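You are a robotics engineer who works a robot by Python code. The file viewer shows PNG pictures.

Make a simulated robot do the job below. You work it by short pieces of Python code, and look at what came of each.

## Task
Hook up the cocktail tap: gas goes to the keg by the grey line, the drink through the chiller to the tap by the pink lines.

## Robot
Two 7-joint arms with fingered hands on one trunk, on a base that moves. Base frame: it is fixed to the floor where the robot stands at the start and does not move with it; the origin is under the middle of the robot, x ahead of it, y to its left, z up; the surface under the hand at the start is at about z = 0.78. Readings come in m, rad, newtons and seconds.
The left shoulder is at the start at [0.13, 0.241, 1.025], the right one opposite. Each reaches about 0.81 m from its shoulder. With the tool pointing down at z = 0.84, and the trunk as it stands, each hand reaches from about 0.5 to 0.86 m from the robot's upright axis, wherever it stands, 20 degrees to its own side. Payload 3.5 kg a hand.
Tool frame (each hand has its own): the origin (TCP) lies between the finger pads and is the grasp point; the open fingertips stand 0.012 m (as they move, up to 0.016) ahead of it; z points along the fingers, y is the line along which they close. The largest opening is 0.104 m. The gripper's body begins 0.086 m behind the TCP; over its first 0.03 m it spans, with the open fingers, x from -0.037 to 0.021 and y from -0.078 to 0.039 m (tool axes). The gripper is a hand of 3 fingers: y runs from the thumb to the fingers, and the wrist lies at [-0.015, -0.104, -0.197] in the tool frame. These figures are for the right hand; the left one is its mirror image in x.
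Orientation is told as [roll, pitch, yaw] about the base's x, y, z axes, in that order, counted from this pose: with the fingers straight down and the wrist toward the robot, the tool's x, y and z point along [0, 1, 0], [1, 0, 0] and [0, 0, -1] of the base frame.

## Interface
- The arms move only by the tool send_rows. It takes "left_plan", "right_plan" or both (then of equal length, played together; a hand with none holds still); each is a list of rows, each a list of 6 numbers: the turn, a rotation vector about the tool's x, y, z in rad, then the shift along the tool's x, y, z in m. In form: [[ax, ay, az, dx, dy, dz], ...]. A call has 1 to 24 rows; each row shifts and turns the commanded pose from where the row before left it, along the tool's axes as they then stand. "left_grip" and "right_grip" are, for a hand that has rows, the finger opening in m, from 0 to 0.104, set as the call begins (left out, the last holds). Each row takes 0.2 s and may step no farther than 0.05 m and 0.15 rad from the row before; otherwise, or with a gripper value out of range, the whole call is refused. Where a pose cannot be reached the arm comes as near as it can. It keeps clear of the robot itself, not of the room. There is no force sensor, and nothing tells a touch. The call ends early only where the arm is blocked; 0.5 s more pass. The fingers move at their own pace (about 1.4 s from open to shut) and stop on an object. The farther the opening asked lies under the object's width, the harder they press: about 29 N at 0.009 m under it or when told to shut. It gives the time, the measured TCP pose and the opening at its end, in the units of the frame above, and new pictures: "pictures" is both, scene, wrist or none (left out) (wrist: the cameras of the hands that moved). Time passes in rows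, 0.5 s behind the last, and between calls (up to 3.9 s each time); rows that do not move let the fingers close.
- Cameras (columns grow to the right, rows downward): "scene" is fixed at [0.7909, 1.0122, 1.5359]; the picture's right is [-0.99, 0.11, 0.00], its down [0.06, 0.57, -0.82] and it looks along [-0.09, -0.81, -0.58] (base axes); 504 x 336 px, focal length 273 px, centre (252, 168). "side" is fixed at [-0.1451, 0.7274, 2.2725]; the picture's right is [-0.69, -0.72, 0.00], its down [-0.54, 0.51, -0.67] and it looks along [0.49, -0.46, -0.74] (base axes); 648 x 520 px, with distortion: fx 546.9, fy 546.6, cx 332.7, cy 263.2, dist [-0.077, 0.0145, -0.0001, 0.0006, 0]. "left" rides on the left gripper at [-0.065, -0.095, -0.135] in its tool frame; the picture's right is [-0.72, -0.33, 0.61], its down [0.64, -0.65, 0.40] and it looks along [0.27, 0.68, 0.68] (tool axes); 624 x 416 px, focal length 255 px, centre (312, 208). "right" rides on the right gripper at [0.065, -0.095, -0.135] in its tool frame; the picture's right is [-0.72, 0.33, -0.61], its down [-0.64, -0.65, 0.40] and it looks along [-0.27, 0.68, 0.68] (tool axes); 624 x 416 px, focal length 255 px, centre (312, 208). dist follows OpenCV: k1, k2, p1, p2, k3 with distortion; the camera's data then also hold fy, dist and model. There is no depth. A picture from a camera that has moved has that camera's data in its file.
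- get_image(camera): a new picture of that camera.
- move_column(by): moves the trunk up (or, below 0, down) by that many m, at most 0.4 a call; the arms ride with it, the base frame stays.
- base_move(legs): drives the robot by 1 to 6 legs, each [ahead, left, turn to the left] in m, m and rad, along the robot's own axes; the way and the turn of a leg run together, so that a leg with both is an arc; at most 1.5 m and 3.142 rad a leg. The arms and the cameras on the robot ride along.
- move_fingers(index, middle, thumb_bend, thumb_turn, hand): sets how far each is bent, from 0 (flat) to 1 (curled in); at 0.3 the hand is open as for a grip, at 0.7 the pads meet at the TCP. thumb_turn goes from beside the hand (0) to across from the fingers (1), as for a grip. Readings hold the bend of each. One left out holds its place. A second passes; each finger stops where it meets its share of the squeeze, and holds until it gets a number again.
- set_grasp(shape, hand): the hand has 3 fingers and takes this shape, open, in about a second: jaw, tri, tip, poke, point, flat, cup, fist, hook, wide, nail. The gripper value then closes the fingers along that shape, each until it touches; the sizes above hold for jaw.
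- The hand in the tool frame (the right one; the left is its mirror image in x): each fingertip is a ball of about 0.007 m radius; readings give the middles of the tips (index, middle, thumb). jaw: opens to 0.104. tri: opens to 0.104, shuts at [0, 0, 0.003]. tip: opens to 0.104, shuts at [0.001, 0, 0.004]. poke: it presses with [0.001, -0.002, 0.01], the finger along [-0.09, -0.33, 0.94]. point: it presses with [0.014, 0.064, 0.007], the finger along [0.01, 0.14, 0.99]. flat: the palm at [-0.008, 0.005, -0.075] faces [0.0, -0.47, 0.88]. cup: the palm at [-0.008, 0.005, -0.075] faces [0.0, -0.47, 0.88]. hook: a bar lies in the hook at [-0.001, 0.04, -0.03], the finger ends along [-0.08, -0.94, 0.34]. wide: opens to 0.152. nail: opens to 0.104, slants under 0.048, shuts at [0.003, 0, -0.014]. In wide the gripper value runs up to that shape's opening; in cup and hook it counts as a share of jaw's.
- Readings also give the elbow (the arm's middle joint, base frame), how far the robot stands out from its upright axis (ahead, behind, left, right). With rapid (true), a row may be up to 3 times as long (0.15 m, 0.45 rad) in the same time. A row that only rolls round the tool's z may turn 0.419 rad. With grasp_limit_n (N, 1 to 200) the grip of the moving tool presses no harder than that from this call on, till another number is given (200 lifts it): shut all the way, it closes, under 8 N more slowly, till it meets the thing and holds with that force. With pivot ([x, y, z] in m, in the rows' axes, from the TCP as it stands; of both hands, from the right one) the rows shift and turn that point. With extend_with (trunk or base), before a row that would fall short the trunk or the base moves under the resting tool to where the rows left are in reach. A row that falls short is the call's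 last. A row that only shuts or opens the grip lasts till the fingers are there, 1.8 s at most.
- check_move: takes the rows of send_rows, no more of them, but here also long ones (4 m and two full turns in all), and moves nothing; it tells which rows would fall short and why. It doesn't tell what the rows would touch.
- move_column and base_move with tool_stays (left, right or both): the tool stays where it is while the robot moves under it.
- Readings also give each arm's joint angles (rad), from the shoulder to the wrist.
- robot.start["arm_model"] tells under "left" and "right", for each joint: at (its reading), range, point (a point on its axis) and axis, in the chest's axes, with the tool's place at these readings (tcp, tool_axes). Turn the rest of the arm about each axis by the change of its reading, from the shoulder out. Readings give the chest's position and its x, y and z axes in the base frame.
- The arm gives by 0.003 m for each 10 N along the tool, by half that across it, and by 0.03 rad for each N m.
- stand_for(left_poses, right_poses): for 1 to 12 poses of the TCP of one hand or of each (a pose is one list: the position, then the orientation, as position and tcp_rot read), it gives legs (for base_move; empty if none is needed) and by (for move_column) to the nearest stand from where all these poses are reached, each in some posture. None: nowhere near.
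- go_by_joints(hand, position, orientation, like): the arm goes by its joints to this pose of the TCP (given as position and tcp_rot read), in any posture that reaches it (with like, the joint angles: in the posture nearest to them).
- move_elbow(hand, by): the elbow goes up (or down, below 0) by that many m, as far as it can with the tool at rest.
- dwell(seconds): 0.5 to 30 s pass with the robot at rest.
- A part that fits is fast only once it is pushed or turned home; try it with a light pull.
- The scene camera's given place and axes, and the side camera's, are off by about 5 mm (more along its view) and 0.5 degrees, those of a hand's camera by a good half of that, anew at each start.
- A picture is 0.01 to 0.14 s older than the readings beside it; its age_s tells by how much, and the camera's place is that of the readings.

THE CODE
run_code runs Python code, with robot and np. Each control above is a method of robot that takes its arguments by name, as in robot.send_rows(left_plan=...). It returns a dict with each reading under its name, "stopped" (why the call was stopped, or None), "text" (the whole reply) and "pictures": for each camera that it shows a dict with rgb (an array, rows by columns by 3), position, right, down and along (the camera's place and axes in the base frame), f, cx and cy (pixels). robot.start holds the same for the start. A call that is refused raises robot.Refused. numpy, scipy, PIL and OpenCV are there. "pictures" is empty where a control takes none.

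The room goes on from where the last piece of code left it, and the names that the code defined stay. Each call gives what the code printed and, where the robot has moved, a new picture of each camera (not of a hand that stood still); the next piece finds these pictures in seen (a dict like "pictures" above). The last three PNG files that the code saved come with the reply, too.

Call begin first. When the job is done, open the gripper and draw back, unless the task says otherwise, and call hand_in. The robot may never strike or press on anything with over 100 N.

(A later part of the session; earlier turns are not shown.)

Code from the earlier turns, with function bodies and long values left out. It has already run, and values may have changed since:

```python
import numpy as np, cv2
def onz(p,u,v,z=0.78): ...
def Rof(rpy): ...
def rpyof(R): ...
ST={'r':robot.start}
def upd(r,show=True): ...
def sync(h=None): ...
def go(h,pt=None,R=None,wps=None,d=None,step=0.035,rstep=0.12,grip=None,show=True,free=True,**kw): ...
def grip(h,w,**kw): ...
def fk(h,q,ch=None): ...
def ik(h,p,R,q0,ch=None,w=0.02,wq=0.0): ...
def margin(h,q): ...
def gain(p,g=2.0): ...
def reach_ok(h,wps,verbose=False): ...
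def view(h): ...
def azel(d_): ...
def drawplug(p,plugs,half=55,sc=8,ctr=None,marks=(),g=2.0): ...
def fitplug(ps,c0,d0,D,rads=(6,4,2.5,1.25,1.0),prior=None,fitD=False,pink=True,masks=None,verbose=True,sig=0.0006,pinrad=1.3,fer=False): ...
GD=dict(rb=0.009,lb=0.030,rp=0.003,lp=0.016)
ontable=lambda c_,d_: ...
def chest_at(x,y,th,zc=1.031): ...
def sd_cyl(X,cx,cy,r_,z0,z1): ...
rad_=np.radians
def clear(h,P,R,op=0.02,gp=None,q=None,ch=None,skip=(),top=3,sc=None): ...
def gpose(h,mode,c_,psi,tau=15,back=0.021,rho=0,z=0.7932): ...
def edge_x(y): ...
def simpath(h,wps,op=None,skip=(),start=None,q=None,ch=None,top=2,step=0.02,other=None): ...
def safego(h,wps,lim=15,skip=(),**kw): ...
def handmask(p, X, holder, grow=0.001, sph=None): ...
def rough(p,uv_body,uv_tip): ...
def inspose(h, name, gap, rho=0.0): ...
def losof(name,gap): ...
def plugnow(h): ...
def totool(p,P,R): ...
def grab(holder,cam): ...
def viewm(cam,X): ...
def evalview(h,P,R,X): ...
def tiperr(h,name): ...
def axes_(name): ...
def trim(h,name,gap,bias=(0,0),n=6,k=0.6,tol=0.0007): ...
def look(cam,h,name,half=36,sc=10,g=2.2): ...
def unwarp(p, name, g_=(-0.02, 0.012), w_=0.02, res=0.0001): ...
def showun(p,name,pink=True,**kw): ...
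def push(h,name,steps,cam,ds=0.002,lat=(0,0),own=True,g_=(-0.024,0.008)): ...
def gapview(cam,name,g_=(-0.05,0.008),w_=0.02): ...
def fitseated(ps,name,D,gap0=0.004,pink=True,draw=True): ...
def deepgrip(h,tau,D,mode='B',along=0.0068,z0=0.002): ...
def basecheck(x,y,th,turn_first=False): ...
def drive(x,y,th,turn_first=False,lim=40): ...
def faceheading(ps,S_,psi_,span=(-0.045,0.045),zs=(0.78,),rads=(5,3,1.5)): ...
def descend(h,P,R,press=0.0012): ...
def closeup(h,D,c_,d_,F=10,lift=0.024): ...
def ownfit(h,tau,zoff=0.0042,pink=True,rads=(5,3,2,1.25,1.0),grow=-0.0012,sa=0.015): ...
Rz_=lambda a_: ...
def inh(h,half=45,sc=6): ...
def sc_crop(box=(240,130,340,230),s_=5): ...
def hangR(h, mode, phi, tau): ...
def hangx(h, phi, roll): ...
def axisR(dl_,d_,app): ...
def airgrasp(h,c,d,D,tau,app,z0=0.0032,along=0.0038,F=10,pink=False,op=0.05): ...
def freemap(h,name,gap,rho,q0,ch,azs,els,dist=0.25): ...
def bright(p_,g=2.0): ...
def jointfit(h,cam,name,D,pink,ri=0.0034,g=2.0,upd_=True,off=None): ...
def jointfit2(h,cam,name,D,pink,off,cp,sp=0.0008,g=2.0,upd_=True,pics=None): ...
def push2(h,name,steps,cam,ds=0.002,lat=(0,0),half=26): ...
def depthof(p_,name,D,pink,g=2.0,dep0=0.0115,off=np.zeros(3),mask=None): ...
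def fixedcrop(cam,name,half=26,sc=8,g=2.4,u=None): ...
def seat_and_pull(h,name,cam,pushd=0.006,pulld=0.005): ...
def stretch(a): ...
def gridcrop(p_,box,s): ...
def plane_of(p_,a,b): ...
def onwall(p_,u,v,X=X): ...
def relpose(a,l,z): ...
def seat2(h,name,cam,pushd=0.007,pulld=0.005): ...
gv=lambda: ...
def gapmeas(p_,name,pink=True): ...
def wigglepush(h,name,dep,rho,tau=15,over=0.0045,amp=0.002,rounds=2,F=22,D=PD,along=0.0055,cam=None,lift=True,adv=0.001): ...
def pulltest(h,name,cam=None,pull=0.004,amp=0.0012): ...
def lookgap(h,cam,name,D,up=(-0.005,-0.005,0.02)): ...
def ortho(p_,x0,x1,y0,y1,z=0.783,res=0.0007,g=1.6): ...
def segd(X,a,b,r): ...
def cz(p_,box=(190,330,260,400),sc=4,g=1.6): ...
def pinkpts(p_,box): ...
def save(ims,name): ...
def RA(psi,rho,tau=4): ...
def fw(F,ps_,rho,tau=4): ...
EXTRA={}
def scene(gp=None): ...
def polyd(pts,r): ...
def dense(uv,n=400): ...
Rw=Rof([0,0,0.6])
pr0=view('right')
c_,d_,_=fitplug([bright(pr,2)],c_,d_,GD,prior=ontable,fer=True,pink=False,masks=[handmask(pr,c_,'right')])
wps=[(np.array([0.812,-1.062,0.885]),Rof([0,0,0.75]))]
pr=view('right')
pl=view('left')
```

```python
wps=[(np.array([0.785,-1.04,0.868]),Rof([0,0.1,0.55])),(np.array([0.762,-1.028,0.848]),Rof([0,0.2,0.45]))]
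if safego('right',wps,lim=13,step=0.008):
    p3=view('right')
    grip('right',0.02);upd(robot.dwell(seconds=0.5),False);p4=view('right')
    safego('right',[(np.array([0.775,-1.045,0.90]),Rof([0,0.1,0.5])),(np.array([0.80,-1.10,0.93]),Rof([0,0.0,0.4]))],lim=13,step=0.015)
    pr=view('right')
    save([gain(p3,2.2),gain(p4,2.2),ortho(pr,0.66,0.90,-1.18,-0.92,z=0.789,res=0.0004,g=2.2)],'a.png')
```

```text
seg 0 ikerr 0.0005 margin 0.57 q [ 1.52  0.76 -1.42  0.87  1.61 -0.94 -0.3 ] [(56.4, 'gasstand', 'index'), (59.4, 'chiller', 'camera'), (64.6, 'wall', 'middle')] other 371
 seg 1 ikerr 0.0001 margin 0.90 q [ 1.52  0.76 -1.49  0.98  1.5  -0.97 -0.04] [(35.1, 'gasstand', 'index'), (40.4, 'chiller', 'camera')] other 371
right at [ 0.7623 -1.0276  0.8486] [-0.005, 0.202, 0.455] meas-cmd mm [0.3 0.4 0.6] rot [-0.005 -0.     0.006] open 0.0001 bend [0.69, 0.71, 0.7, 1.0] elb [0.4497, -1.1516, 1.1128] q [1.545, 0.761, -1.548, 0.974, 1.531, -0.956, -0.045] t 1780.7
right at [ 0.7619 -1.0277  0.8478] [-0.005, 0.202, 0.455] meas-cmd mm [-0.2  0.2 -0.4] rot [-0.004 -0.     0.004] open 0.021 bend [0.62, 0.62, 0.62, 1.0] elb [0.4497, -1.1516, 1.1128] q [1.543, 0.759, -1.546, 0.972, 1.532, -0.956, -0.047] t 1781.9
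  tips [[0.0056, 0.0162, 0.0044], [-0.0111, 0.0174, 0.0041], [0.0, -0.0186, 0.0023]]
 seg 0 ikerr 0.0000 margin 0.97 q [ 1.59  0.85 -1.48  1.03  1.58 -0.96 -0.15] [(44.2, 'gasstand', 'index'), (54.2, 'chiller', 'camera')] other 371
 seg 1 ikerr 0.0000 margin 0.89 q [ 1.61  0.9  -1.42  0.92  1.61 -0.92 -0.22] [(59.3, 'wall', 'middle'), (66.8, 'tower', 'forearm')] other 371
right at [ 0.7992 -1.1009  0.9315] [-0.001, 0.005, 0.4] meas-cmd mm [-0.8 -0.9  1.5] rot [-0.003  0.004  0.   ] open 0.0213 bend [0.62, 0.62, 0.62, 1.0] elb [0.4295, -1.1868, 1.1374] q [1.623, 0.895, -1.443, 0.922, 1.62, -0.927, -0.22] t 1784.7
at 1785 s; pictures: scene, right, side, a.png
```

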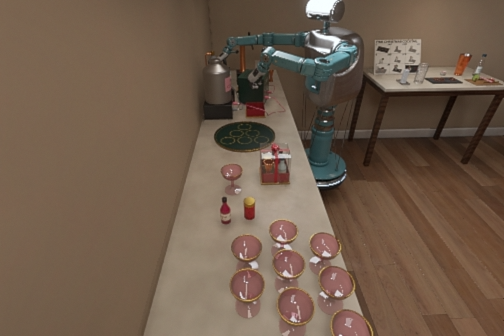

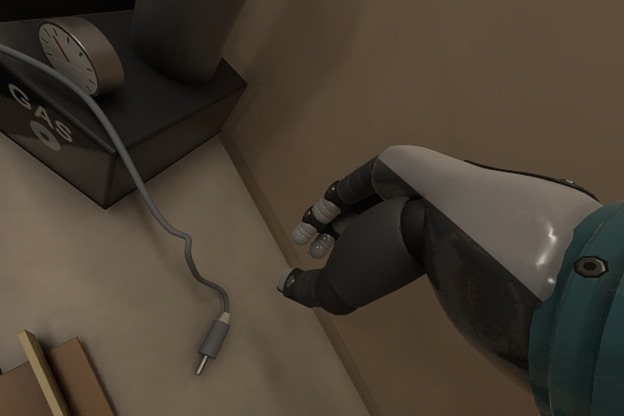

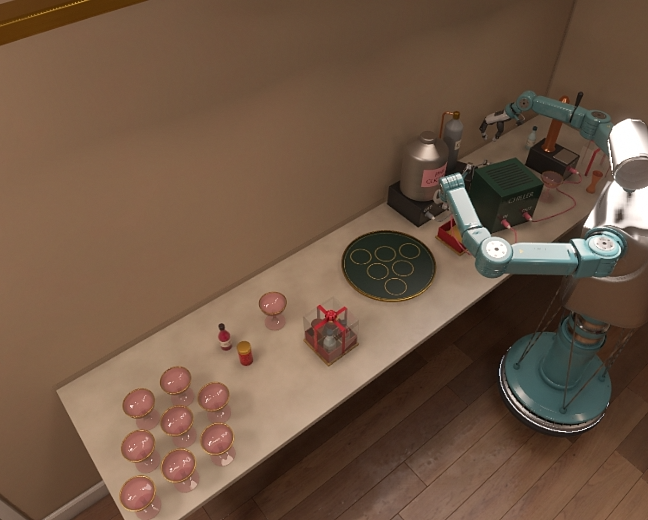

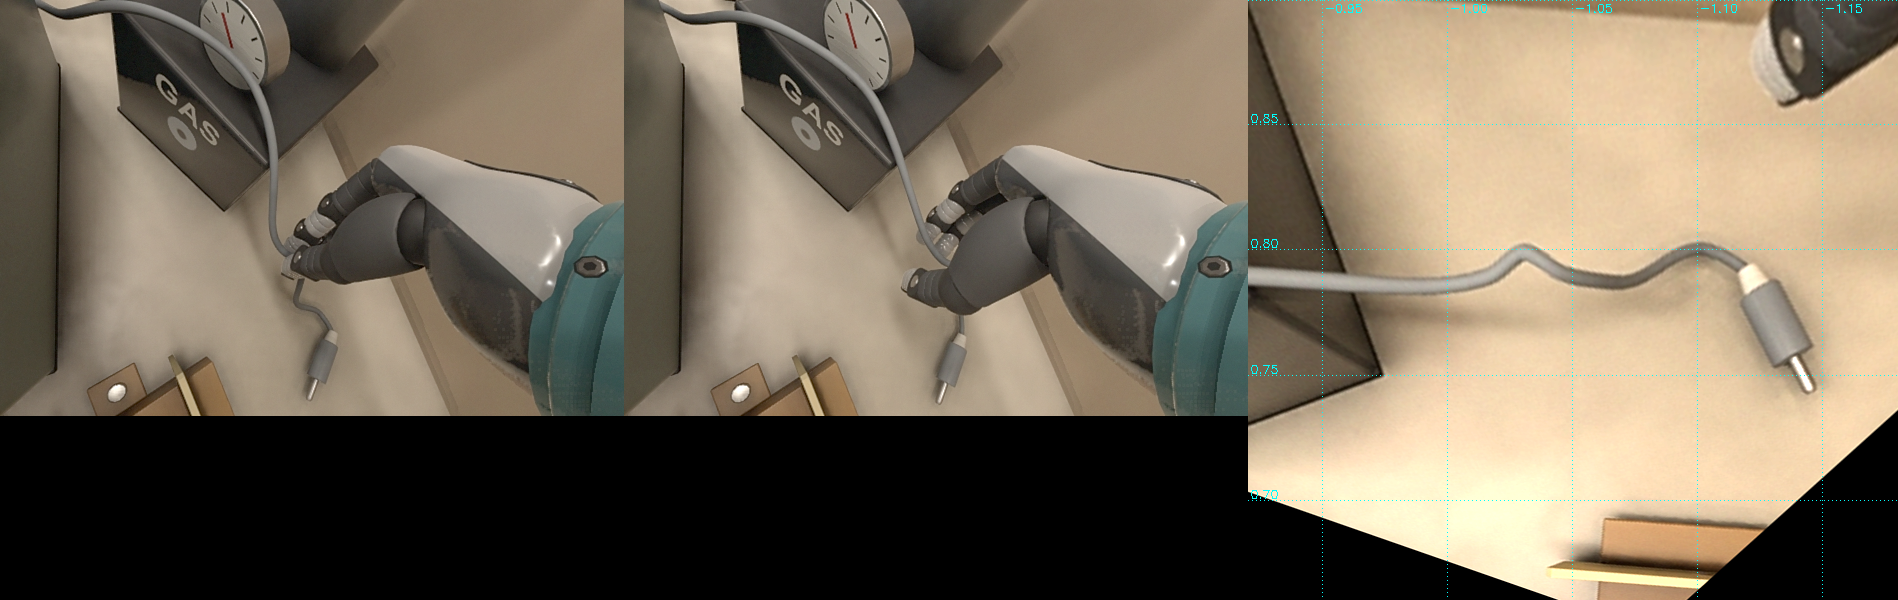

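```python
c_,d_=rough(pr,(214,339),(199,374))
c_,d_,_=fitplug([bright(pr,2)],c_,d_,GD,prior=ontable,fer=True,pink=False,masks=[handmask(pr,c_,'right')]);Gpose=(c_.copy(),d_.copy())
psi=np.arctan2(d_[1],d_[0])
T1=gpose('right','B',c_,psi,tau=4,back=0.017,z=0.793)
cT=np.array([0.795,-1.105,0.789]);hT=rad_(15)
T2=gpose('right','B',cT,hT,tau=4,back=0.017,z=0.793)
T3=gpose('right','A',cT,hT,tau=3,back=0.0145,z=0.7925)
deepgrip('right',4,GD,'A',along=0.0,z0=0.0035);T4=inspose('right','GAS',0.004,-50)
qa=np.array([1.42,0.63,-1.34,0.94,1.0,-1.36,1.72]);qb=np.array([1.5,0.6,-1.3,0.7,1.8,-1.0,-1.8])
for nm,T,q_ in(('T1',T1,qa),('T2',T2,qb),('T3',T3,qa),('T4',T4,qa)):
    print(nm,np.round(rpyof(T[1]),2))
    for st in((0.075,-0.8,0.3),(0.075,-0.85,0.4),(0.07,-0.9,0.4),(0.07,-0.95,0.4),(0.07,-0.9,0.55),(0.07,-1.0,0.55)):
        ch=chest_at(*st,1.16);q,er,_=ik('right',*T,q_,ch,w=0.02)
        print('  ',st,'err %.3f margin %.2f'%(er,margin('right',q).min()),np.round(q,2),clear('right',*T,0.026,q=q,ch=ch,top=3,skip=['table']))
```

```text
plug c [ 0.7705 -1.131   0.7889] az/el deg [-152.     0.2] n [(59, 15)] med px 0.18  
T1 [-0.07 -0.   -1.08]
   (0.075, -0.8, 0.3) err 0.000 margin 0.57 [ 1.3   0.85 -1.38  1.07  0.73 -1.44  1.71] [(33.3, 'chiller', 'forearm'), (52.5, 'rack', 'thumb'), (58.5, 'gauge', 'camera')]
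   (0.075, -0.85, 0.4) err 0.000 margin 0.51 [ 1.31  0.95 -1.44  1.22  0.79 -1.5   1.85] [(43.0, 'chiller', 'forearm'), (52.5, 'rack', 'thumb'), (58.5, 'gauge', 'camera')]
   (0.07, -0.9, 0.4) err 0.000 margin 0.47 [ 1.37  0.84 -1.52  1.17  0.82 -1.54  1.91] [(40.4, 'tower', 'elbow'), (46.3, 'chiller', 'forearm'), (52.5, 'rack', 'thumb')]
   (0.07, -0.95, 0.4) err 0.000 margin 0.44 [ 1.42  0.71 -1.58  1.11  0.86 -1.57  1.97] [(23.3, 'tower', 'elbow'), (49.6, 'chiller', 'forearm'), (52.5, 'rack', 'thumb')]
   (0.07, -0.9, 0.55) err 0.000 margin 0.47 [ 1.27  1.11 -1.45  1.35  0.84 -1.54  1.98] [(27.7, 'tower', 'elbow'), (49.9, 'chiller', 'forearm'), (52.5, 'rack', 'thumb')]
   (0.07, -1.0, 0.55) err 0.000 margin 0.40 [ 1.42  0.87 -1.62  1.25  0.92 -1.61  2.1 ] [(-3.4, 'tower', 'elbow'), (49.8, 'chiller', 'wrist'), (52.5, 'rack', 'thumb')]
T2 [-0.07  0.    1.83]
   (0.075, -0.8, 0.3) err 0.066 margin 0.16 [ 1.39  0.69 -1.24  0.2   1.99 -1.43 -2.17] [(59.2, 'wall', 'flange'), (65.4, 'rack', 'index'), (81.2, 'tapstand', 'camera')]
   (0.075, -0.85, 0.4) err 0.040 margin 0.17 [ 1.36  0.74 -1.18  0.2   1.99 -1.46 -2.12] [(59.2, 'wall', 'flange'), (65.4, 'rack', 'index'), (81.2, 'tapstand', 'camera')]
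   (0.07, -0.9, 0.4) err 0.034 margin 0.17 [ 1.37  0.66 -1.2   0.2   1.99 -1.43 -2.06] [(59.2, 'wall', 'flange'), (65.4, 'rack', 'index'), (71.5, 'tower', 'forearm')]
   (0.07, -0.95, 0.4) err 0.027 margin 0.17 [ 1.38  0.58 -1.15  0.2   1.94 -1.41 -1.99] [(55.5, 'tower', 'forearm'), (59.2, 'wall', 'flange'), (65.4, 'rack', 'index')]
   (0.07, -0.9, 0.55) err 0.016 margin 0.17 [ 1.29  0.85 -1.14  0.2   2.04 -1.5  -2.1 ] [(58.7, 'wall', 'wrist'), (65.4, 'rack', 'index'), (79.9, 'tower', 'forearm')]
   (0.07, -1.0, 0.55) err 0.001 margin 0.22 [ 1.27  0.67 -0.62  0.25  1.52 -1.49 -1.92] [(32.5, 'tower', 'elbow'), (46.1, 'wall', 'wrist'), (65.4, 'rack', 'index')]
T3 [ 0.05  0.   -1.31]
   (0.075, -0.8, 0.3) err 0.000 margin 0.54 [ 1.31  0.71 -1.32  0.89  0.69 -1.47  1.9 ] [(20.0, 'chiller', 'forearm'), (57.3, 'bottle', 'camera'), (61.9, 'gauge', 'wrist')]
   (0.075, -0.85, 0.4) err 0.000 margin 0.48 [ 1.32  0.82 -1.41  1.05  0.78 -1.53  2.06] [(32.9, 'chiller', 'forearm'), (57.3, 'bottle', 'camera'), (63.1, 'gauge', 'wrist')]
   (0.07, -0.9, 0.4) err 0.000 margin 0.45 [ 1.37  0.69 -1.46  0.97  0.8  -1.56  2.1 ] [(35.9, 'chiller', 'forearm'), (57.3, 'bottle', 'camera'), (63.5, 'gauge', 'wrist')]
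   (0.07, -0.95, 0.4) err 0.000 margin 0.42 [ 1.4   0.56 -1.49  0.87  0.82 -1.58  2.13] [(38.7, 'chiller', 'forearm'), (57.3, 'bottle', 'camera'), (63.8, 'gauge', 'wrist')]
   (0.07, -0.9, 0.55) err 0.000 margin 0.44 [ 1.3   0.98 -1.45  1.2   0.85 -1.57  2.19] [(44.2, 'chiller', 'forearm'), (57.3, 'bottle', 'camera'), (61.5, 'tower', 'elbow')]
   (0.07, -1.0, 0.55) err 0.000 margin 0.38 [ 1.41  0.73 -1.57  1.04  0.92 -1.62  2.28] [(37.7, 'tower', 'elbow'), (51.5, 'chiller', 'forearm'), (57.3, 'bottle', 'camera')]
T4 [ 0.07  0.87 -1.21]
   (0.075, -0.8, 0.3) err 0.000 margin 0.70 [ 1.34  0.93 -1.33  1.3   1.57 -1.31  1.87] [(18.6, 'gasstand', 'index'), (23.1, 'chiller', 'thumb'), (28.3, 'rack', 'middle')]
   (0.075, -0.85, 0.4) err 0.000 margin 0.73 [ 1.3   1.01 -1.3   1.42  1.55 -1.28  2.01] [(18.6, 'gasstand', 'index'), (23.1, 'chiller', 'thumb'), (28.3, 'rack', 'middle')]
   (0.07, -0.9, 0.4) err 0.000 margin 0.72 [ 1.34  0.89 -1.33  1.36  1.52 -1.29  2.08] [(18.6, 'gasstand', 'index'), (23.1, 'chiller', 'thumb'), (25.5, 'tower', 'elbow')]
   (0.07, -0.95, 0.4) err 0.000 margin 0.70 [ 1.35  0.75 -1.31  1.3   1.47 -1.31  2.15] [(10.2, 'tower', 'elbow'), (18.6, 'gasstand', 'index'), (23.1, 'chiller', 'thumb')]
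   (0.07, -0.9, 0.55) err 0.000 margin 0.76 [ 1.2   1.15 -1.22  1.53  1.53 -1.25  2.13] [(16.9, 'tower', 'elbow'), (18.6, 'gasstand', 'index'), (23.1, 'chiller', 'thumb')]
   (0.07, -1.0, 0.55) err 0.000 margin 0.72 [ 1.31  0.89 -1.3   1.42  1.46 -1.28  2.28] [(-11.0, 'tower', 'elbow'), (18.6, 'gasstand', 'index'), (23.1, 'chiller', 'thumb')]
at 1785 s; pictures: none, as the robot has not moved
```

```python
for tau in(14,20):
  for hd in(5,15):
    cT=np.array([0.785,-1.112,0.789]);hT=rad_(hd)
    T1=gpose('right','B',c_,psi,tau=tau,back=0.018,z=0.7945);T2=gpose('right','B',cT,hT,tau=tau,back=0.018,z=0.7945);T3=gpose('right','A',cT,hT,tau=3,back=0.0145,z=0.7925)
    print(tau,hd)
    for nm,T,q_ in(('T1',T1,qa),('T2',T2,qb),('T3',T3,qa)):
        for st in((0.075,-0.86,0.4),):
            ch=chest_at(*st,1.16);q,er,_=ik('right',*T,q_,ch,w=0.02)
            print('  ',nm,'err %.3f margin %.2f'%(er,margin('right',q).min()),np.round(q,2),clear('right',*T,0.026,q=q,ch=ch,top=3))
print(edge_x(-0.86))
```

```text
14 5
   T1 err 0.000 margin 0.45 [ 1.41  0.79 -1.58  0.98  0.9  -1.56  1.7 ] [(2.2, 'table', 'index'), (44.9, 'chiller', 'forearm'), (49.5, 'gasstand', 'camera')]
   T2 err 0.000 margin 0.61 [ 1.01  0.87 -0.54  0.64  1.66 -1.36 -1.88] [(2.2, 'table', 'index'), (37.1, 'tower', 'forearm'), (45.9, 'tapstand', 'camera')]
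   T3 err 0.000 margin 0.42 [ 1.38  0.78 -1.51  0.99  0.89 -1.59  2.21] [(0.9, 'table', 'middle'), (37.3, 'chiller', 'forearm'), (61.7, 'gauge', 'wrist')]
14 15
   T1 err 0.000 margin 0.45 [ 1.41  0.79 -1.58  0.98  0.9  -1.56  1.7 ] [(2.2, 'table', 'index'), (44.9, 'chiller', 'forearm'), (49.5, 'gasstand', 'camera')]
   T2 err 0.004 margin 0.18 [ 1.28  0.76 -0.87  0.22  1.82 -1.47 -2.24] [(2.2, 'table', 'index'), (47.5, 'rack', 'index'), (47.5, 'tapstand', 'camera')]
   T3 err 0.000 margin 0.46 [ 1.33  0.85 -1.44  1.13  0.8  -1.55  2.1 ] [(0.9, 'table', 'middle'), (35.7, 'chiller', 'forearm'), (66.1, 'bottle', 'camera')]
20 5
   T1 err 0.000 margin 0.42 [ 1.42  0.69 -1.59  0.78  0.91 -1.59  1.57] [(1.7, 'table', 'index'), (38.2, 'chiller', 'forearm'), (38.6, 'gasstand', 'camera')]
   T2 err 0.000 margin 0.77 [ 0.86  0.94 -0.48  0.85  1.72 -1.23 -1.87] [(1.7, 'table', 'index'), (24.1, 'tower', 'forearm'), (34.3, 'tapstand', 'camera')]
   T3 err 0.000 margin 0.42 [ 1.38  0.78 -1.51  0.99  0.89 -1.59  2.21] [(0.9, 'table', 'middle'), (37.3, 'chiller', 'forearm'), (61.7, 'gauge', 'wrist')]
20 15
   T1 err 0.000 margin 0.42 [ 1.42  0.69 -1.59  0.78  0.91 -1.59  1.57] [(1.7, 'table', 'index'), (38.2, 'chiller', 'forearm'), (38.6, 'gasstand', 'camera')]
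   T2 err 0.000 margin 0.55 [ 1.02  0.86 -0.52  0.59  1.68 -1.41 -2.13] [(1.7, 'table', 'index'), (31.4, 'tapstand', 'camera'), (34.2, 'tower', 'forearm')]
   T3 err 0.000 margin 0.46 [ 1.33  0.85 -1.44  1.13  0.8  -1.55  2.1 ] [(0.9, 'table', 'middle'), (35.7, 'chiller', 'forearm'), (66.1, 'bottle', 'camera')]
0.33131540000000004
at 1785 s; pictures: none, as the robot has not moved
```

```python
safego('left',[(np.array([0.50,-0.52,1.10]),Rof([0.0,0.2,0.1]))],lim=30)
safego('right',[(np.array([0.70,-1.10,1.05]),Rof([0,0.1,0.0]))],lim=25)
STH=(0.073,-0.86,0.4)
if drive(*STH):
    sync()
    T1=gpose('right','B',c_,psi,tau=16,back=0.018,z=0.7945)
    cT=np.array([0.785,-1.112,0.789]);hT=rad_(10)
    def TB(t,dz=0.012):
        P,R=gpose('right','B',c_+(cT-c_)*t,psi+(hT-psi)*t,tau=16,back=0.018,z=0.7945);return P+[0,0,dz],R
    wps=[(np.array([0.775,-1.125,0.95]),TB(0.2)[1]),(T1[0]+[0,0,0.06],T1[1]),T1]+[TB(t) for t in(0,0.25,0.5,0.75,1.0)]+[TB(1,0)]
    simpath('right',wps,op=0.02,skip=['table']);print(reach_ok('right',wps))
```

```text
seg 0 ikerr 0.0000 margin 0.38 q [ 2.03  0.8  -1.4   1.9   1.51 -1.62  1.  ] [(157.4, 'keg', 'index'), (167.0, 'redbox', 'middle')] other 371
left at [ 0.5017 -0.5201  1.1027] [0.007, 0.2, 0.103] meas-cmd mm [ 1.7 -0.1  2.7] rot [0.007 0.001 0.002] open 0.0093 bend [0.66, 0.66, 0.67, 1.0] elb [0.2635, -0.3098, 1.229] q [2.035, 0.791, -1.401, 1.894, 1.508, -1.628, 1.0] t 1786.3
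 seg 0 ikerr 0.0001 margin 0.63 q [ 1.9   1.15 -1.46  1.55  1.33 -1.38  0.6 ] [(55.2, 'tower', 'forearm'), (71.2, 'wall', 'middle'), (118.6, 'chiller', 'thumb')] other 371
right at [ 0.7009 -1.0984  1.0492] [0.004, 0.096, -0.002] meas-cmd mm [ 0.9  1.6 -0.8] rot [ 0.004 -0.004 -0.002] open 0.0213 bend [0.62, 0.62, 0.62, 1.0] elb [0.3774, -1.2459, 1.1886] q [1.99, 1.157, -1.559, 1.555, 1.356, -1.354, 0.609] t 1787.8
base path [(14, 'tower'), (94, 'wall'), (98, 'bottle')]
NOT DRIVEN
at 1788 s; pictures: scene, right, left, side
```

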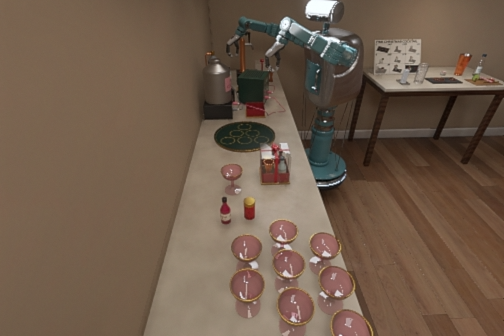

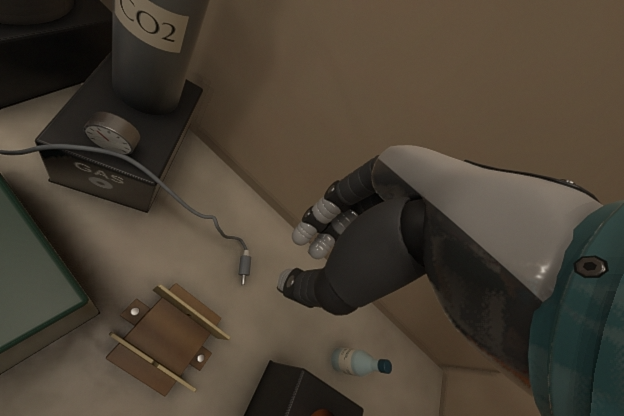

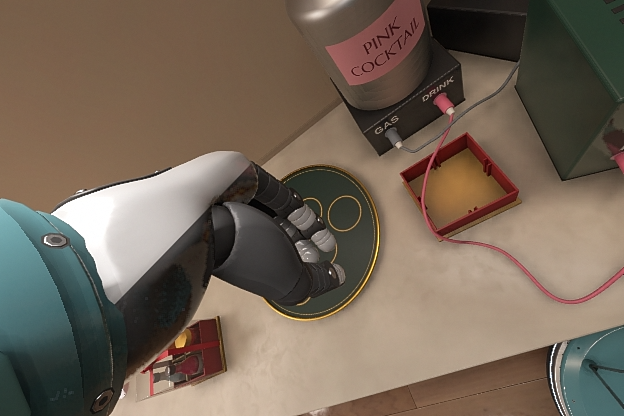

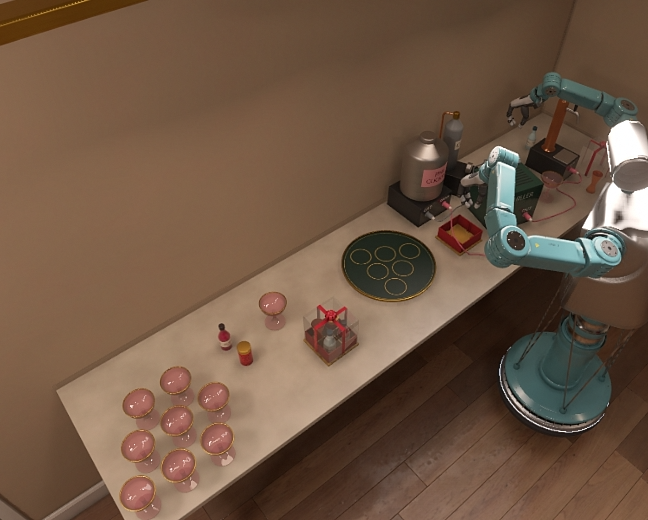

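```python
pr=seen['right'];pr=view('right');tb=onz(pr,338,359,0.78);print(tb,[np.round(onz(pr,386,367,z),3) for z in(0.87,0.89,0.91)])
EXTRA['tonic']=lambda X,t=tb.copy():sd_cyl(X,t[0],t[1],0.028,0.78,0.91)
if drive(*STH,turn_first=True):
    sync()
    T1=gpose('right','B',c_,psi,tau=16,back=0.018,z=0.7945)
    cT=np.array([0.785,-1.112,0.789]);hT=rad_(10)
    def TB(t,dz=0.012):
        P,R=gpose('right','B',c_+(cT-c_)*t,psi+(hT-psi)*t,tau=16,back=0.018,z=0.7945);return P+[0,0,dz],R
    wps=[(np.array([0.775,-1.11,0.95]),TB(0.2)[1]),(T1[0]+[0,0,0.06],T1[1]),T1]+[TB(t) for t in(0,0.25,0.5,0.75,1.0)]+[TB(1,0)]
    simpath('right',wps,op=0.02,skip=['table']);print(reach_ok('right',wps))
```

```text
[ 0.737  -1.3731  0.78  ] [array([ 0.743, -1.396,  0.87 ]), array([ 0.735, -1.374,  0.89 ]), array([ 0.728, -1.351,  0.91 ])]
base path [(15, 'tower'), (49, 'bottle'), (94, 'wall')]
NOT DRIVEN
at 1788 s; pictures: none, as the robot has not moved
```

```python
safego('right',[(np.array([0.62,-0.97,1.08]),Rof([0,0.1,0.0]))],lim=25)
cT=np.array([0.785,-1.112,0.789]);hT=rad_(8)
def TB(t,dz=0.012):
    P,R=gpose('right','B',c_+(cT-c_)*t,psi+(hT-psi)*t,tau=16,back=0.018,z=0.7945);return P+[0,0,dz],R
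T1=TB(0,0)
wpsT=[(np.array([0.76,-1.09,0.98]),TB(0.2)[1]),(T1[0]+[0,0,0.06],T1[1]),T1]+[TB(t) for t in(0.25,0.5,0.75,1.0)]+[TB(1,0)]
bx,by,bh=ST['r']['robot x, y, heading']
for st in((0.076,-0.82,0.35),(0.075,-0.86,0.3)):
    ch=chest_at(*st,1.16);P0,R0_,_=fk('right',np.array(ST['r']['right_joint angles']),ch);print(st,np.round(P0,3))
    simpath('right',wpsT,op=0.02,skip=['table'],start=(P0,R0_),ch=ch)
```

```text
seg 0 ikerr 0.0000 margin 0.43 q [ 2.08  1.02 -1.52  1.93  1.37 -1.58  1.09] [(78.2, 'tower', 'forearm'), (91.8, 'chiller', 'thumb')] other 282
right at [ 0.6185 -0.9679  1.0772] [0.004, 0.094, -0.001] meas-cmd mm [-1.5  2.1 -2.8] rot [ 0.004 -0.006 -0.001] open 0.0213 bend [0.62, 0.62, 0.62, 1.0] elb [0.4035, -1.2218, 1.2122] q [2.046, 1.025, -1.504, 1.95, 1.342, -1.573, 1.103] t 1789.2
(0.076, -0.82, 0.35) [ 0.655 -0.908  1.08 ]
 seg 0 ikerr 0.0000 margin 0.36 q [ 1.9   1.04 -1.74  1.54  0.96 -1.64  1.25] [(49.4, 'tower', 'elbow'), (72.6, 'chiller', 'thumb'), (93.5, 'bottle', 'camera')] other 258
 seg 1 ikerr 0.0001 margin 0.37 q [ 1.62  0.81 -1.76  0.99  1.02 -1.59  1.6 ] [(52.7, 'bottle', 'camera'), (57.6, 'tower', 'elbow'), (66.8, 'rack', 'thumb')] other 386
 seg 2 ikerr 0.0000 margin 0.44 q [ 1.49  0.73 -1.76  0.84  1.01 -1.47  1.62] [(39.3, 'chiller', 'forearm'), (46.0, 'gasstand', 'camera'), (55.8, 'gauge', 'camera')] other 386
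 seg 3 ikerr 0.0001 margin 0.57 q [ 1.54  1.03 -1.81  1.36  0.79 -1.17  1.31] [(23.8, 'gauge', 'camera'), (30.3, 'chiller', 'wrist'), (44.0, 'rack', 'thumb')] other 386
 seg 4 ikerr 0.0001 margin 0.72 q [ 1.55  1.22 -1.84  1.47  0.85 -0.65  0.67] [(8.7, 'chiller', 'camera'), (38.3, 'rack', 'thumb')] other 386
 seg 5 ikerr 0.0004 margin 0.69 q [ 1.37  1.23 -1.61  1.21  2.02 -0.54 -1.08] [(24.7, 'tower', 'forearm'), (27.0, 'chiller', 'camera'), (39.0, 'rack', 'thumb')] other 386
 seg 6 ikerr 0.0015 margin 0.28 q [ 1.35  0.84 -1.36  0.32  2.29 -1.35 -2.18] [(24.4, 'tower', 'forearm'), (51.6, 'rack', 'thumb'), (51.8, 'tapstand', 'camera')] other 386
 seg 7 ikerr 0.0037 margin 0.18 q [ 1.33  0.78 -1.34  0.22  2.29 -1.36 -2.24] [(40.5, 'tapstand', 'camera'), (48.5, 'rack', 'index')] other 386
(0.075, -0.86, 0.3) [ 0.649 -0.977  1.08 ]
 seg 0 ikerr 0.0000 margin 0.35 q [ 1.89  0.85 -1.75  1.45  0.99 -1.66  1.31] [(23.1, 'tower', 'elbow'), (78.2, 'chiller', 'thumb'), (93.5, 'bottle', 'camera')] other 311
 seg 1 ikerr 0.0001 margin 0.35 q [ 1.62  0.62 -1.76  0.87  1.03 -1.62  1.61] [(44.2, 'tower', 'elbow'), (52.7, 'bottle', 'camera'), (66.8, 'rack', 'thumb')] other 429
 seg 2 ikerr 0.0001 margin 0.42 q [ 1.5   0.53 -1.76  0.69  1.02 -1.49  1.6 ] [(37.2, 'chiller', 'forearm'), (46.0, 'gasstand', 'camera'), (55.8, 'gauge', 'camera')] other 429
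 seg 3 ikerr 0.0001 margin 0.54 q [ 1.56  0.85 -1.83  1.3   0.81 -1.22  1.34] [(23.8, 'gauge', 'camera'), (30.3, 'chiller', 'wrist'), (39.5, 'tower', 'elbow')] other 429
 seg 4 ikerr 0.0001 margin 0.70 q [ 1.58  1.06 -1.86  1.45  0.81 -0.72  0.76] [(8.7, 'chiller', 'camera'), (20.6, 'tower', 'forearm')] other 429
 seg 5 ikerr 0.0004 margin 0.66 q [ 1.45  1.1  -1.68  1.23  1.86 -0.51 -0.87] [(3.2, 'tower', 'forearm'), (27.0, 'chiller', 'camera'), (39.9, 'rack', 'thumb')] other 429
 seg 6 ikerr 0.0006 margin 0.42 q [ 1.37  0.77 -1.36  0.45  2.23 -1.26 -2.06] [(2.5, 'tower', 'forearm'), (51.6, 'rack', 'thumb'), (51.8, 'tapstand', 'camera')] other 429
 seg 7 ikerr 0.0006 margin 0.29 q [ 1.35  0.71 -1.34  0.33  2.23 -1.28 -2.12] [(40.5, 'tapstand', 'camera'), (47.0, 'tower', 'forearm')] other 429
at 1789 s; pictures: scene, right, side
```

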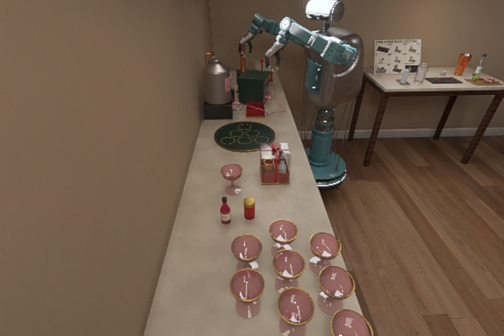

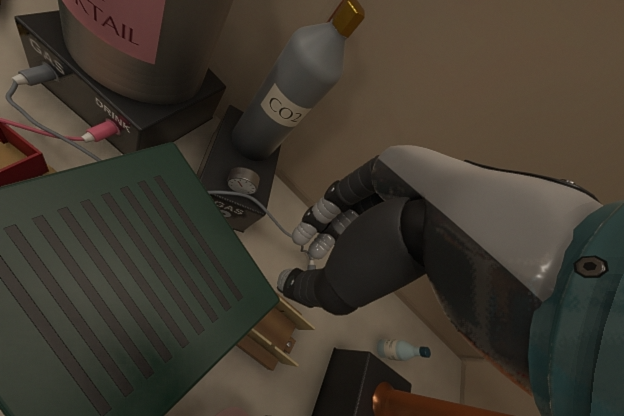

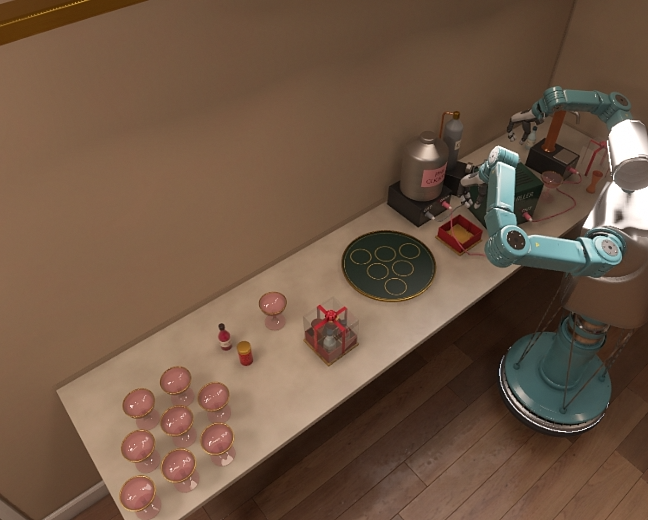

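```python
sc=scene();sk=[k for k in sc if k not in('chiller','gasstand','bottle','gauge','rack','tower','tapstand','wall','tonic','glass1')]
res=[]
for st in((0.076,-0.78,0.3),(0.078,-0.76,0.42),(0.076,-0.82,0.35),(0.076,-0.82,0.48)):
  ch=chest_at(*st,1.16)
  for cT in([0.77,-1.09],[0.785,-1.09],[0.77,-1.11]):
    for hd in(-18,-8,2):
        T2=gpose('right','B',np.r_[cT,0.789],rad_(hd),tau=16,back=0.018,z=0.7945);T3=gpose('right','A',np.r_[cT,0.789],rad_(hd),tau=3,back=0.0145,z=0.7925);o=[]
        for T,q_ in((T2,np.array([1.35,0.9,-1.4,0.7,2.1,-1.0,-1.7])),(T3,qa)):
            q,er,_=ik('right',*T,q_,ch,w=0.01,wq=0.03);o.append((round(margin('right',q).min() if er<0.002 else -1,2),clear('right',*T,0.026,q=q,ch=ch,top=1,skip=sk,sc=sc)[0]))
        res.append((round(min(o[0][0]*100,o[1][0]*100,o[0][1][0],o[1][1][0]),1),st,cT,hd,o))
res.sort(key=lambda r:-r[0])
for r in res[:12]: print(r)
```

```text
(32.3, (0.076, -0.82, 0.48), [0.77, -1.11], 2, [(np.float64(0.44), (32.3, 'tower', 'forearm')), (np.float64(0.4), (32.6, 'chiller', 'forearm'))])
(29.8, (0.076, -0.82, 0.48), [0.785, -1.09], -8, [(np.float64(0.49), (43.2, 'tower', 'forearm')), (np.float64(0.33), (29.8, 'chiller', 'forearm'))])
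(29.8, (0.076, -0.82, 0.48), [0.77, -1.11], -8, [(np.float64(0.42), (29.8, 'tower', 'forearm')), (np.float64(0.33), (34.2, 'chiller', 'forearm'))])
(29.2, (0.076, -0.82, 0.48), [0.785, -1.09], 2, [(np.float64(0.5), (49.6, 'rack', 'index')), (np.float64(0.39), (29.2, 'chiller', 'forearm'))])
(28.2, (0.076, -0.82, 0.48), [0.77, -1.09], -8, [(np.float64(0.47), (34.7, 'tower', 'forearm')), (np.float64(0.31), (28.2, 'chiller', 'forearm'))])
(26.6, (0.076, -0.82, 0.48), [0.77, -1.09], 2, [(np.float64(0.46), (35.6, 'rack', 'index')), (np.float64(0.37), (26.6, 'chiller', 'forearm'))])
(26.4, (0.076, -0.82, 0.35), [0.77, -1.11], -8, [(np.float64(0.62), (29.9, 'tower', 'forearm')), (np.float64(0.34), (26.4, 'chiller', 'forearm'))])
(26.3, (0.078, -0.76, 0.42), [0.77, -1.11], -18, [(np.float64(0.43), (38.0, 'rack', 'thumb')), (np.float64(0.36), (26.3, 'chiller', 'forearm'))])
(26.3, (0.078, -0.76, 0.42), [0.77, -1.11], -8, [(np.float64(0.45), (42.0, 'rack', 'index')), (np.float64(0.41), (26.3, 'chiller', 'forearm'))])
(26.2, (0.076, -0.82, 0.35), [0.77, -1.11], 2, [(np.float64(0.61), (34.8, 'tower', 'forearm')), (np.float64(0.39), (26.2, 'chiller', 'forearm'))])
(np.float64(26.0), (0.076, -0.82, 0.48), [0.77, -1.09], -18, [(np.float64(0.55), (32.0, 'tower', 'forearm')), (np.float64(0.26), (28.9, 'chiller', 'forearm'))])
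(25.9, (0.076, -0.82, 0.48), [0.77, -1.11], -18, [(np.float64(0.47), (25.9, 'tower', 'forearm')), (np.float64(0.28), (34.4, 'chiller', 'forearm'))])
at 1789 s; pictures: none, as the robot has not moved
```

```python
STH=(0.077,-0.79,0.45)
def TBp(x,y,hd,dz):
    P,R=gpose('right','B',np.array([x,y,0.789]),rad_(hd),tau=16,back=0.018,z=0.7945);return P+[0,0,dz],R
TW=[TBp(c_[0]+0.003,c_[1],-150,0.02),TBp(0.80,-1.125,-114,0.04),TBp(0.807,-1.10,-76,0.04),TBp(0.797,-1.09,-38,0.028),TBp(0.78,-1.10,0,0.012),TBp(0.78,-1.10,0,0.0)]
wpsT=[(np.array([0.76,-1.09,0.98]),TB(0.2)[1]),(T1[0]+[0,0,0.06],T1[1]),T1]+TW
ch=chest_at(*STH,1.16);P0,R0_,_=fk('right',np.array(ST['r']['right_joint angles']),ch);print(np.round(P0,3))
simpath('right',wpsT,op=0.02,skip=['table'],start=(P0,R0_),ch=ch)
if simpath.low>22 and drive(*STH,turn_first=True):
    sync();print(reach_ok('right',wpsT))
```

```text
Traceback (most recent call last):
  File "code385", line 5, in <module>
    wpsT=[(np.array([0.76,-1.09,0.98]),TB(0.2)[1]),(T1[0]+[0,0,0.06],T1[1]),T1]+TW
                                       ~~^^^^^
  File "code383", line 4, in TB
    P,R=gpose('right','B',c_+(cT-c_)*t,psi+(hT-psi)*t,tau=16,back=0.018,z=0.7945);return P+[0,0,dz],R
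                              ~~^~~
ValueError: operands could not be broadcast together with shapes (2,) (3,)
at 1789 s; pictures: none, as the robot has not moved
```

```python
wpsT=[(np.array([0.76,-1.09,0.98]),TBp(0.78,-1.1,-120,0)[1]),(T1[0]+[0,0,0.06],T1[1]),T1]+TW
ch=chest_at(*STH,1.16);P0,R0_,_=fk('right',np.array(ST['r']['right_joint angles']),ch);print(np.round(P0,3),np.round(T1[0],3))
simpath('right',wpsT,op=0.02,skip=['table'],start=(P0,R0_),ch=ch)
if simpath.low>22 and drive(*STH,turn_first=True):
    sync();print(reach_ok('right',wpsT))
```

```text
[ 0.662 -0.819  1.08 ] [ 0.773 -1.13   0.794]
 seg 0 ikerr 0.0000 margin 0.34 q [ 1.9   1.3  -1.71  1.64  0.92 -1.64  1.19] [(66.1, 'chiller', 'thumb'), (67.9, 'tower', 'elbow'), (69.3, 'bottle', 'index')] other 194
 seg 1 ikerr 0.0000 margin 0.37 q [ 1.61  1.07 -1.76  1.14  1.01 -1.57  1.61] [(52.8, 'bottle', 'camera'), (66.8, 'rack', 'thumb'), (70.4, 'tower', 'elbow')] other 349
 seg 2 ikerr 0.0000 margin 0.47 q [ 1.48  0.99 -1.77  1.01  1.01 -1.44  1.64] [(43.1, 'chiller', 'forearm'), (46.0, 'gasstand', 'camera'), (55.8, 'gauge', 'camera')] other 349
 seg 3 ikerr 0.0000 margin 0.54 q [ 1.52  1.02 -1.76  1.07  1.   -1.46  1.61] [(50.0, 'chiller', 'forearm'), (53.0, 'gauge', 'camera'), (56.4, 'bottle', 'camera')] other 349
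 seg 4 ikerr 0.0000 margin 0.58 q [ 1.56  1.21 -1.77  1.33  0.84 -1.15  1.2 ] [(40.7, 'gauge', 'camera'), (55.7, 'bottle', 'camera'), (59.2, 'wall', 'index')] other 349
 seg 5 ikerr 0.0001 margin 0.80 q [ 1.55  1.35 -1.77  1.44  0.93 -0.7   0.6 ] [(26.2, 'chiller', 'camera'), (54.4, 'gauge', 'camera'), (55.4, 'wall', 'middle')] other 349
 seg 6 ikerr 0.0003 margin 0.79 q [ 1.41  1.39 -1.66  1.29  1.94 -0.49 -0.89] [(20.8, 'chiller', 'camera'), (56.3, 'tower', 'forearm'), (58.4, 'wall', 'middle')] other 349
 seg 7 ikerr 0.0003 margin 0.42 q [ 1.22  1.22 -1.41  0.77  2.45 -1.09 -2.02] [(50.9, 'rack', 'index'), (52.2, 'tower', 'forearm')] other 349
 seg 8 ikerr 0.0001 margin 0.40 q [ 1.19  1.19 -1.4   0.73  2.46 -1.1  -2.05] [(46.6, 'rack', 'index'), (53.4, 'tapstand', 'camera')] other 349
at 1789 s; pictures: none, as the robot has not moved
```

```python
TW=[TBp(c_[0]+0.003,c_[1],-150,0.02),TBp(0.80,-1.125,-114,0.04),TBp(0.815,-1.108,-76,0.05),TBp(0.812,-1.102,-54,0.045),TBp(0.80,-1.097,-30,0.028),TBp(0.78,-1.10,0,0.012),TBp(0.78,-1.10,0,0.0)]
simpath('right',[T1]+TW,op=0.02,skip=['table'],start=(T1[0]+[0,0,0.06],T1[1]),q=[1.61,1.07,-1.76,1.14,1.01,-1.57,1.61],ch=ch)
if simpath.low>22 and drive(*STH,turn_first=True):
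    sync()
    if safego('right',[wpsT[0],(T1[0]+[0.012,0,0.06],T1[1])],lim=25,grip=0.027):
        print(reach_ok('right',[T1]+TW))
        pr=view('right')
        c_,d_,_=fitplug([bright(pr,2)],*Gpose,GD,prior=ontable,fer=True,pink=False,masks=[handmask(pr,c_,'right')])
        save([drawplug(pr,[(c_,d_,GD)],half=45,sc=8,g=2.4)],'a.png')
```

```text
seg 0 ikerr 0.0000 margin 0.47 q [ 1.48  0.99 -1.77  1.01  1.01 -1.44  1.64] [(43.1, 'chiller', 'forearm'), (46.0, 'gasstand', 'camera'), (55.8, 'gauge', 'camera')] other 349
 seg 1 ikerr 0.0000 margin 0.54 q [ 1.52  1.02 -1.76  1.07  1.   -1.46  1.61] [(50.0, 'chiller', 'forearm'), (53.0, 'gauge', 'camera'), (56.4, 'bottle', 'camera')] other 349
 seg 2 ikerr 0.0000 margin 0.58 q [ 1.56  1.21 -1.77  1.33  0.84 -1.15  1.2 ] [(40.7, 'gauge', 'camera'), (55.7, 'bottle', 'camera'), (59.2, 'wall', 'index')] other 349
 seg 3 ikerr 0.0001 margin 0.80 q [ 1.56  1.35 -1.75  1.4   0.99 -0.71  0.53] [(36.6, 'chiller', 'camera'), (47.1, 'wall', 'middle'), (55.8, 'gauge', 'camera')] other 349
 seg 4 ikerr 0.0003 margin 0.81 q [ 1.52  1.39 -1.73  1.34  1.47 -0.51 -0.23] [(33.0, 'chiller', 'camera'), (49.3, 'wall', 'middle')] other 349
 seg 5 ikerr 0.0003 margin 0.68 q [ 1.33  1.37 -1.56  1.16  2.18 -0.6  -1.26] [(54.8, 'tower', 'forearm'), (57.0, 'chiller', 'camera'), (67.7, 'wall', 'middle')] other 349
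 seg 6 ikerr 0.0001 margin 0.43 q [ 1.21  1.22 -1.39  0.77  2.43 -1.1  -2.01] [(50.9, 'rack', 'index'), (52.1, 'tower', 'forearm')] other 349
 seg 7 ikerr 0.0001 margin 0.41 q [ 1.18  1.19 -1.38  0.73  2.45 -1.1  -2.04] [(46.6, 'rack', 'index'), (53.4, 'tapstand', 'camera')] other 349
base path [(81, 'tower'), (84, 'keg'), (98, 'chiller')]
t 1792.0 stopped None base [0.0763, -0.7893, 0.448] trunk [-0.251, 0.503]
  left [0.4433, -0.4136, 1.1019] [0.003, 0.198, 0.35] open 0.0093 elb [0.1606, -0.2668, 1.2291] q [2.056, 0.792, -1.421, 1.892, 1.522, -1.618, 1.0]
  right [0.6672, -0.8181, 1.0768] [0.001, 0.097, 0.249] open 0.0213 elb [0.5187, -1.1139, 1.2079] q [2.044, 1.025, -1.504, 1.944, 1.344, -1.571, 1.096]
 seg 0 ikerr 0.0000 margin 0.34 q [ 1.91  1.31 -1.71  1.65  0.92 -1.65  1.19] [(65.3, 'chiller', 'thumb'), (65.9, 'bottle', 'index'), (66.8, 'tower', 'elbow')] other 292
 seg 1 ikerr 0.0001 margin 0.37 q [ 1.61  1.04 -1.76  1.07  1.01 -1.56  1.57] [(48.5, 'bottle', 'camera'), (62.0, 'table', 'index'), (69.7, 'tower', 'elbow')] other 371
right at [ 0.7862 -1.1317  0.8551] [-0.283, 0.005, -1.08] meas-cmd mm [ 1.  -2.1  0.6] rot [0.003 0.006 0.003] open 0.0271 bend [0.6, 0.6, 0.59, 1.0] elb [0.5241, -1.1168, 1.1275] q [1.614, 1.033, -1.77, 1.054, 1.019, -1.539, 1.557] t 1795.2
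True
plug c [ 0.7705 -1.1304  0.7888] az/el deg [-151.6   -0.3] n [(56, 16)] med px 0.12
at 1795 s; pictures: scene, right, left, side, a.png
```

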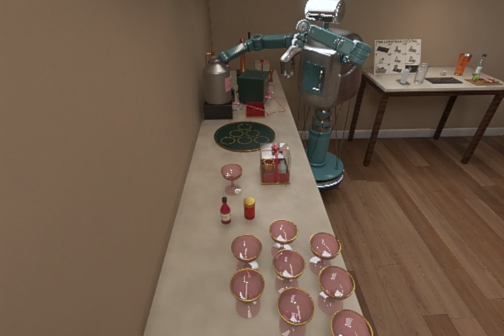

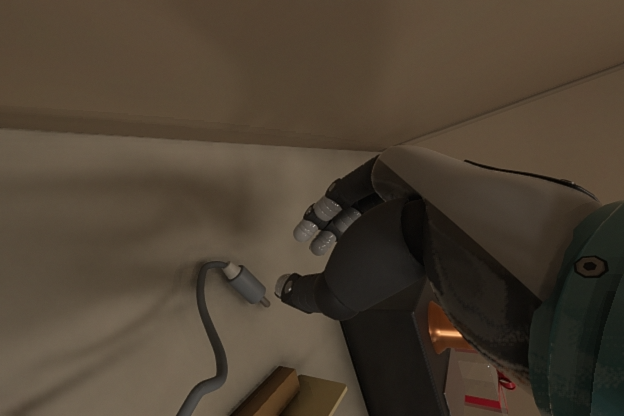

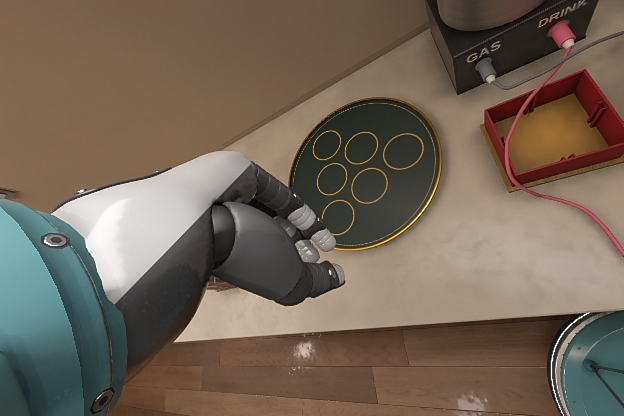

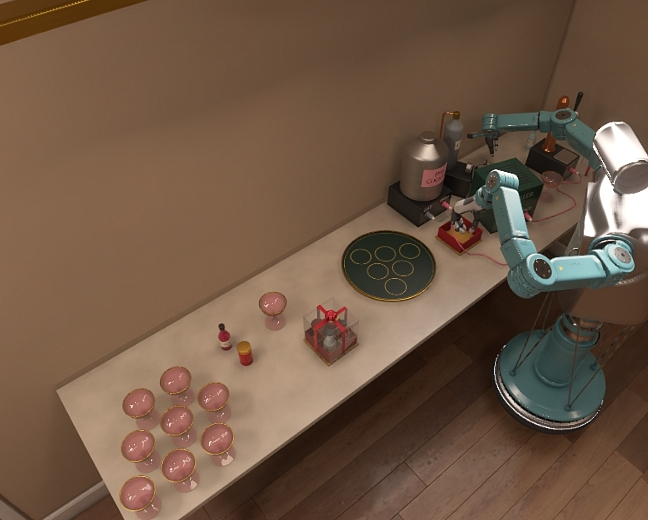

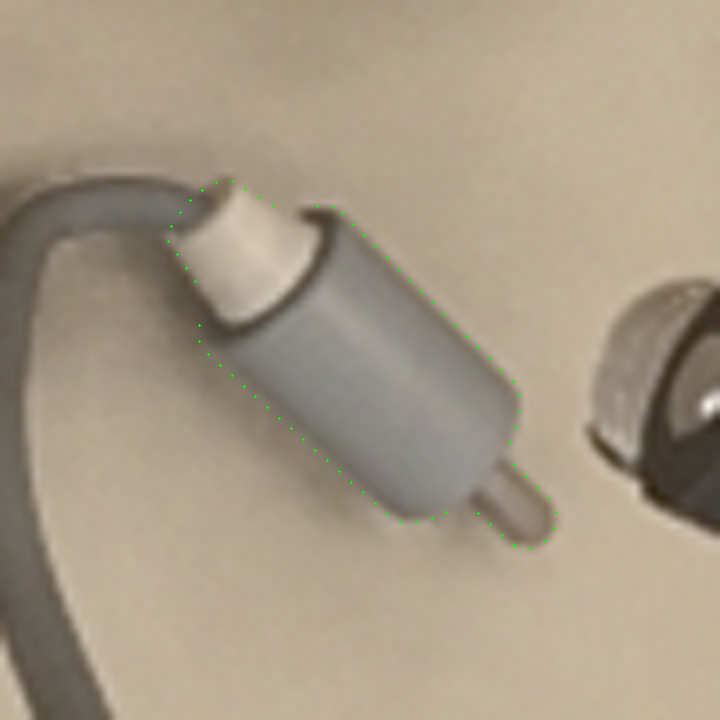

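```python
psi=np.arctan2(d_[1],d_[0])
T1=gpose('right','B',c_,psi,tau=16,back=0.018,z=0.7935)
descend('right',*T1);go('right',d=[0,0,0.001],show=False,free=False)
closeup('right',GD,c_,d_,F=9,lift=0.018)
```

```text
at [-0.4  0.2  2.2] cmd z 0.7940
  at [-0.6  0.   1.4] cmd z 0.7925
  at [0.2 0.3 0.1] cmd z 0.7910
expected [-1.8 -1.   5.4] [-0.961  0.001  0.276]
right at [ 0.7734 -1.1297  0.7947] [-0.274, -0.002, -1.078] meas-cmd mm [-0.  -1.   2.7] rot [ 0.001 -0.006 -0.002] open 0.0145 bend [0.66, 0.67, 0.63, 1.0] elb [0.5194, -1.1098, 1.1024] q [1.473, 1.011, -1.763, 1.047, 1.0, -1.438, 1.658] t 1803.3
  tips [[0.006, 0.0118, 0.0042], [-0.0112, 0.0108, 0.0035], [0.0003, -0.0159, 0.0025]]
right at [ 0.7729 -1.1279  0.8098] [-0.274, -0.001, -1.078] meas-cmd mm [-0.5  0.8 -0.2] rot [ 0.002 -0.005 -0.002] open 0.0106 bend [0.65, 0.67, 0.64, 1.0] elb [0.5183, -1.1159, 1.1078] q [1.503, 1.031, -1.751, 1.086, 0.995, -1.477, 1.648] t 1804.8
0.0106 [[0.0062, 0.0137, 0.0042], [-0.0112, 0.0108, 0.0035], [0.0001, -0.0148, 0.0029]]
at 1805 s; pictures: scene, right, side, p.png
```

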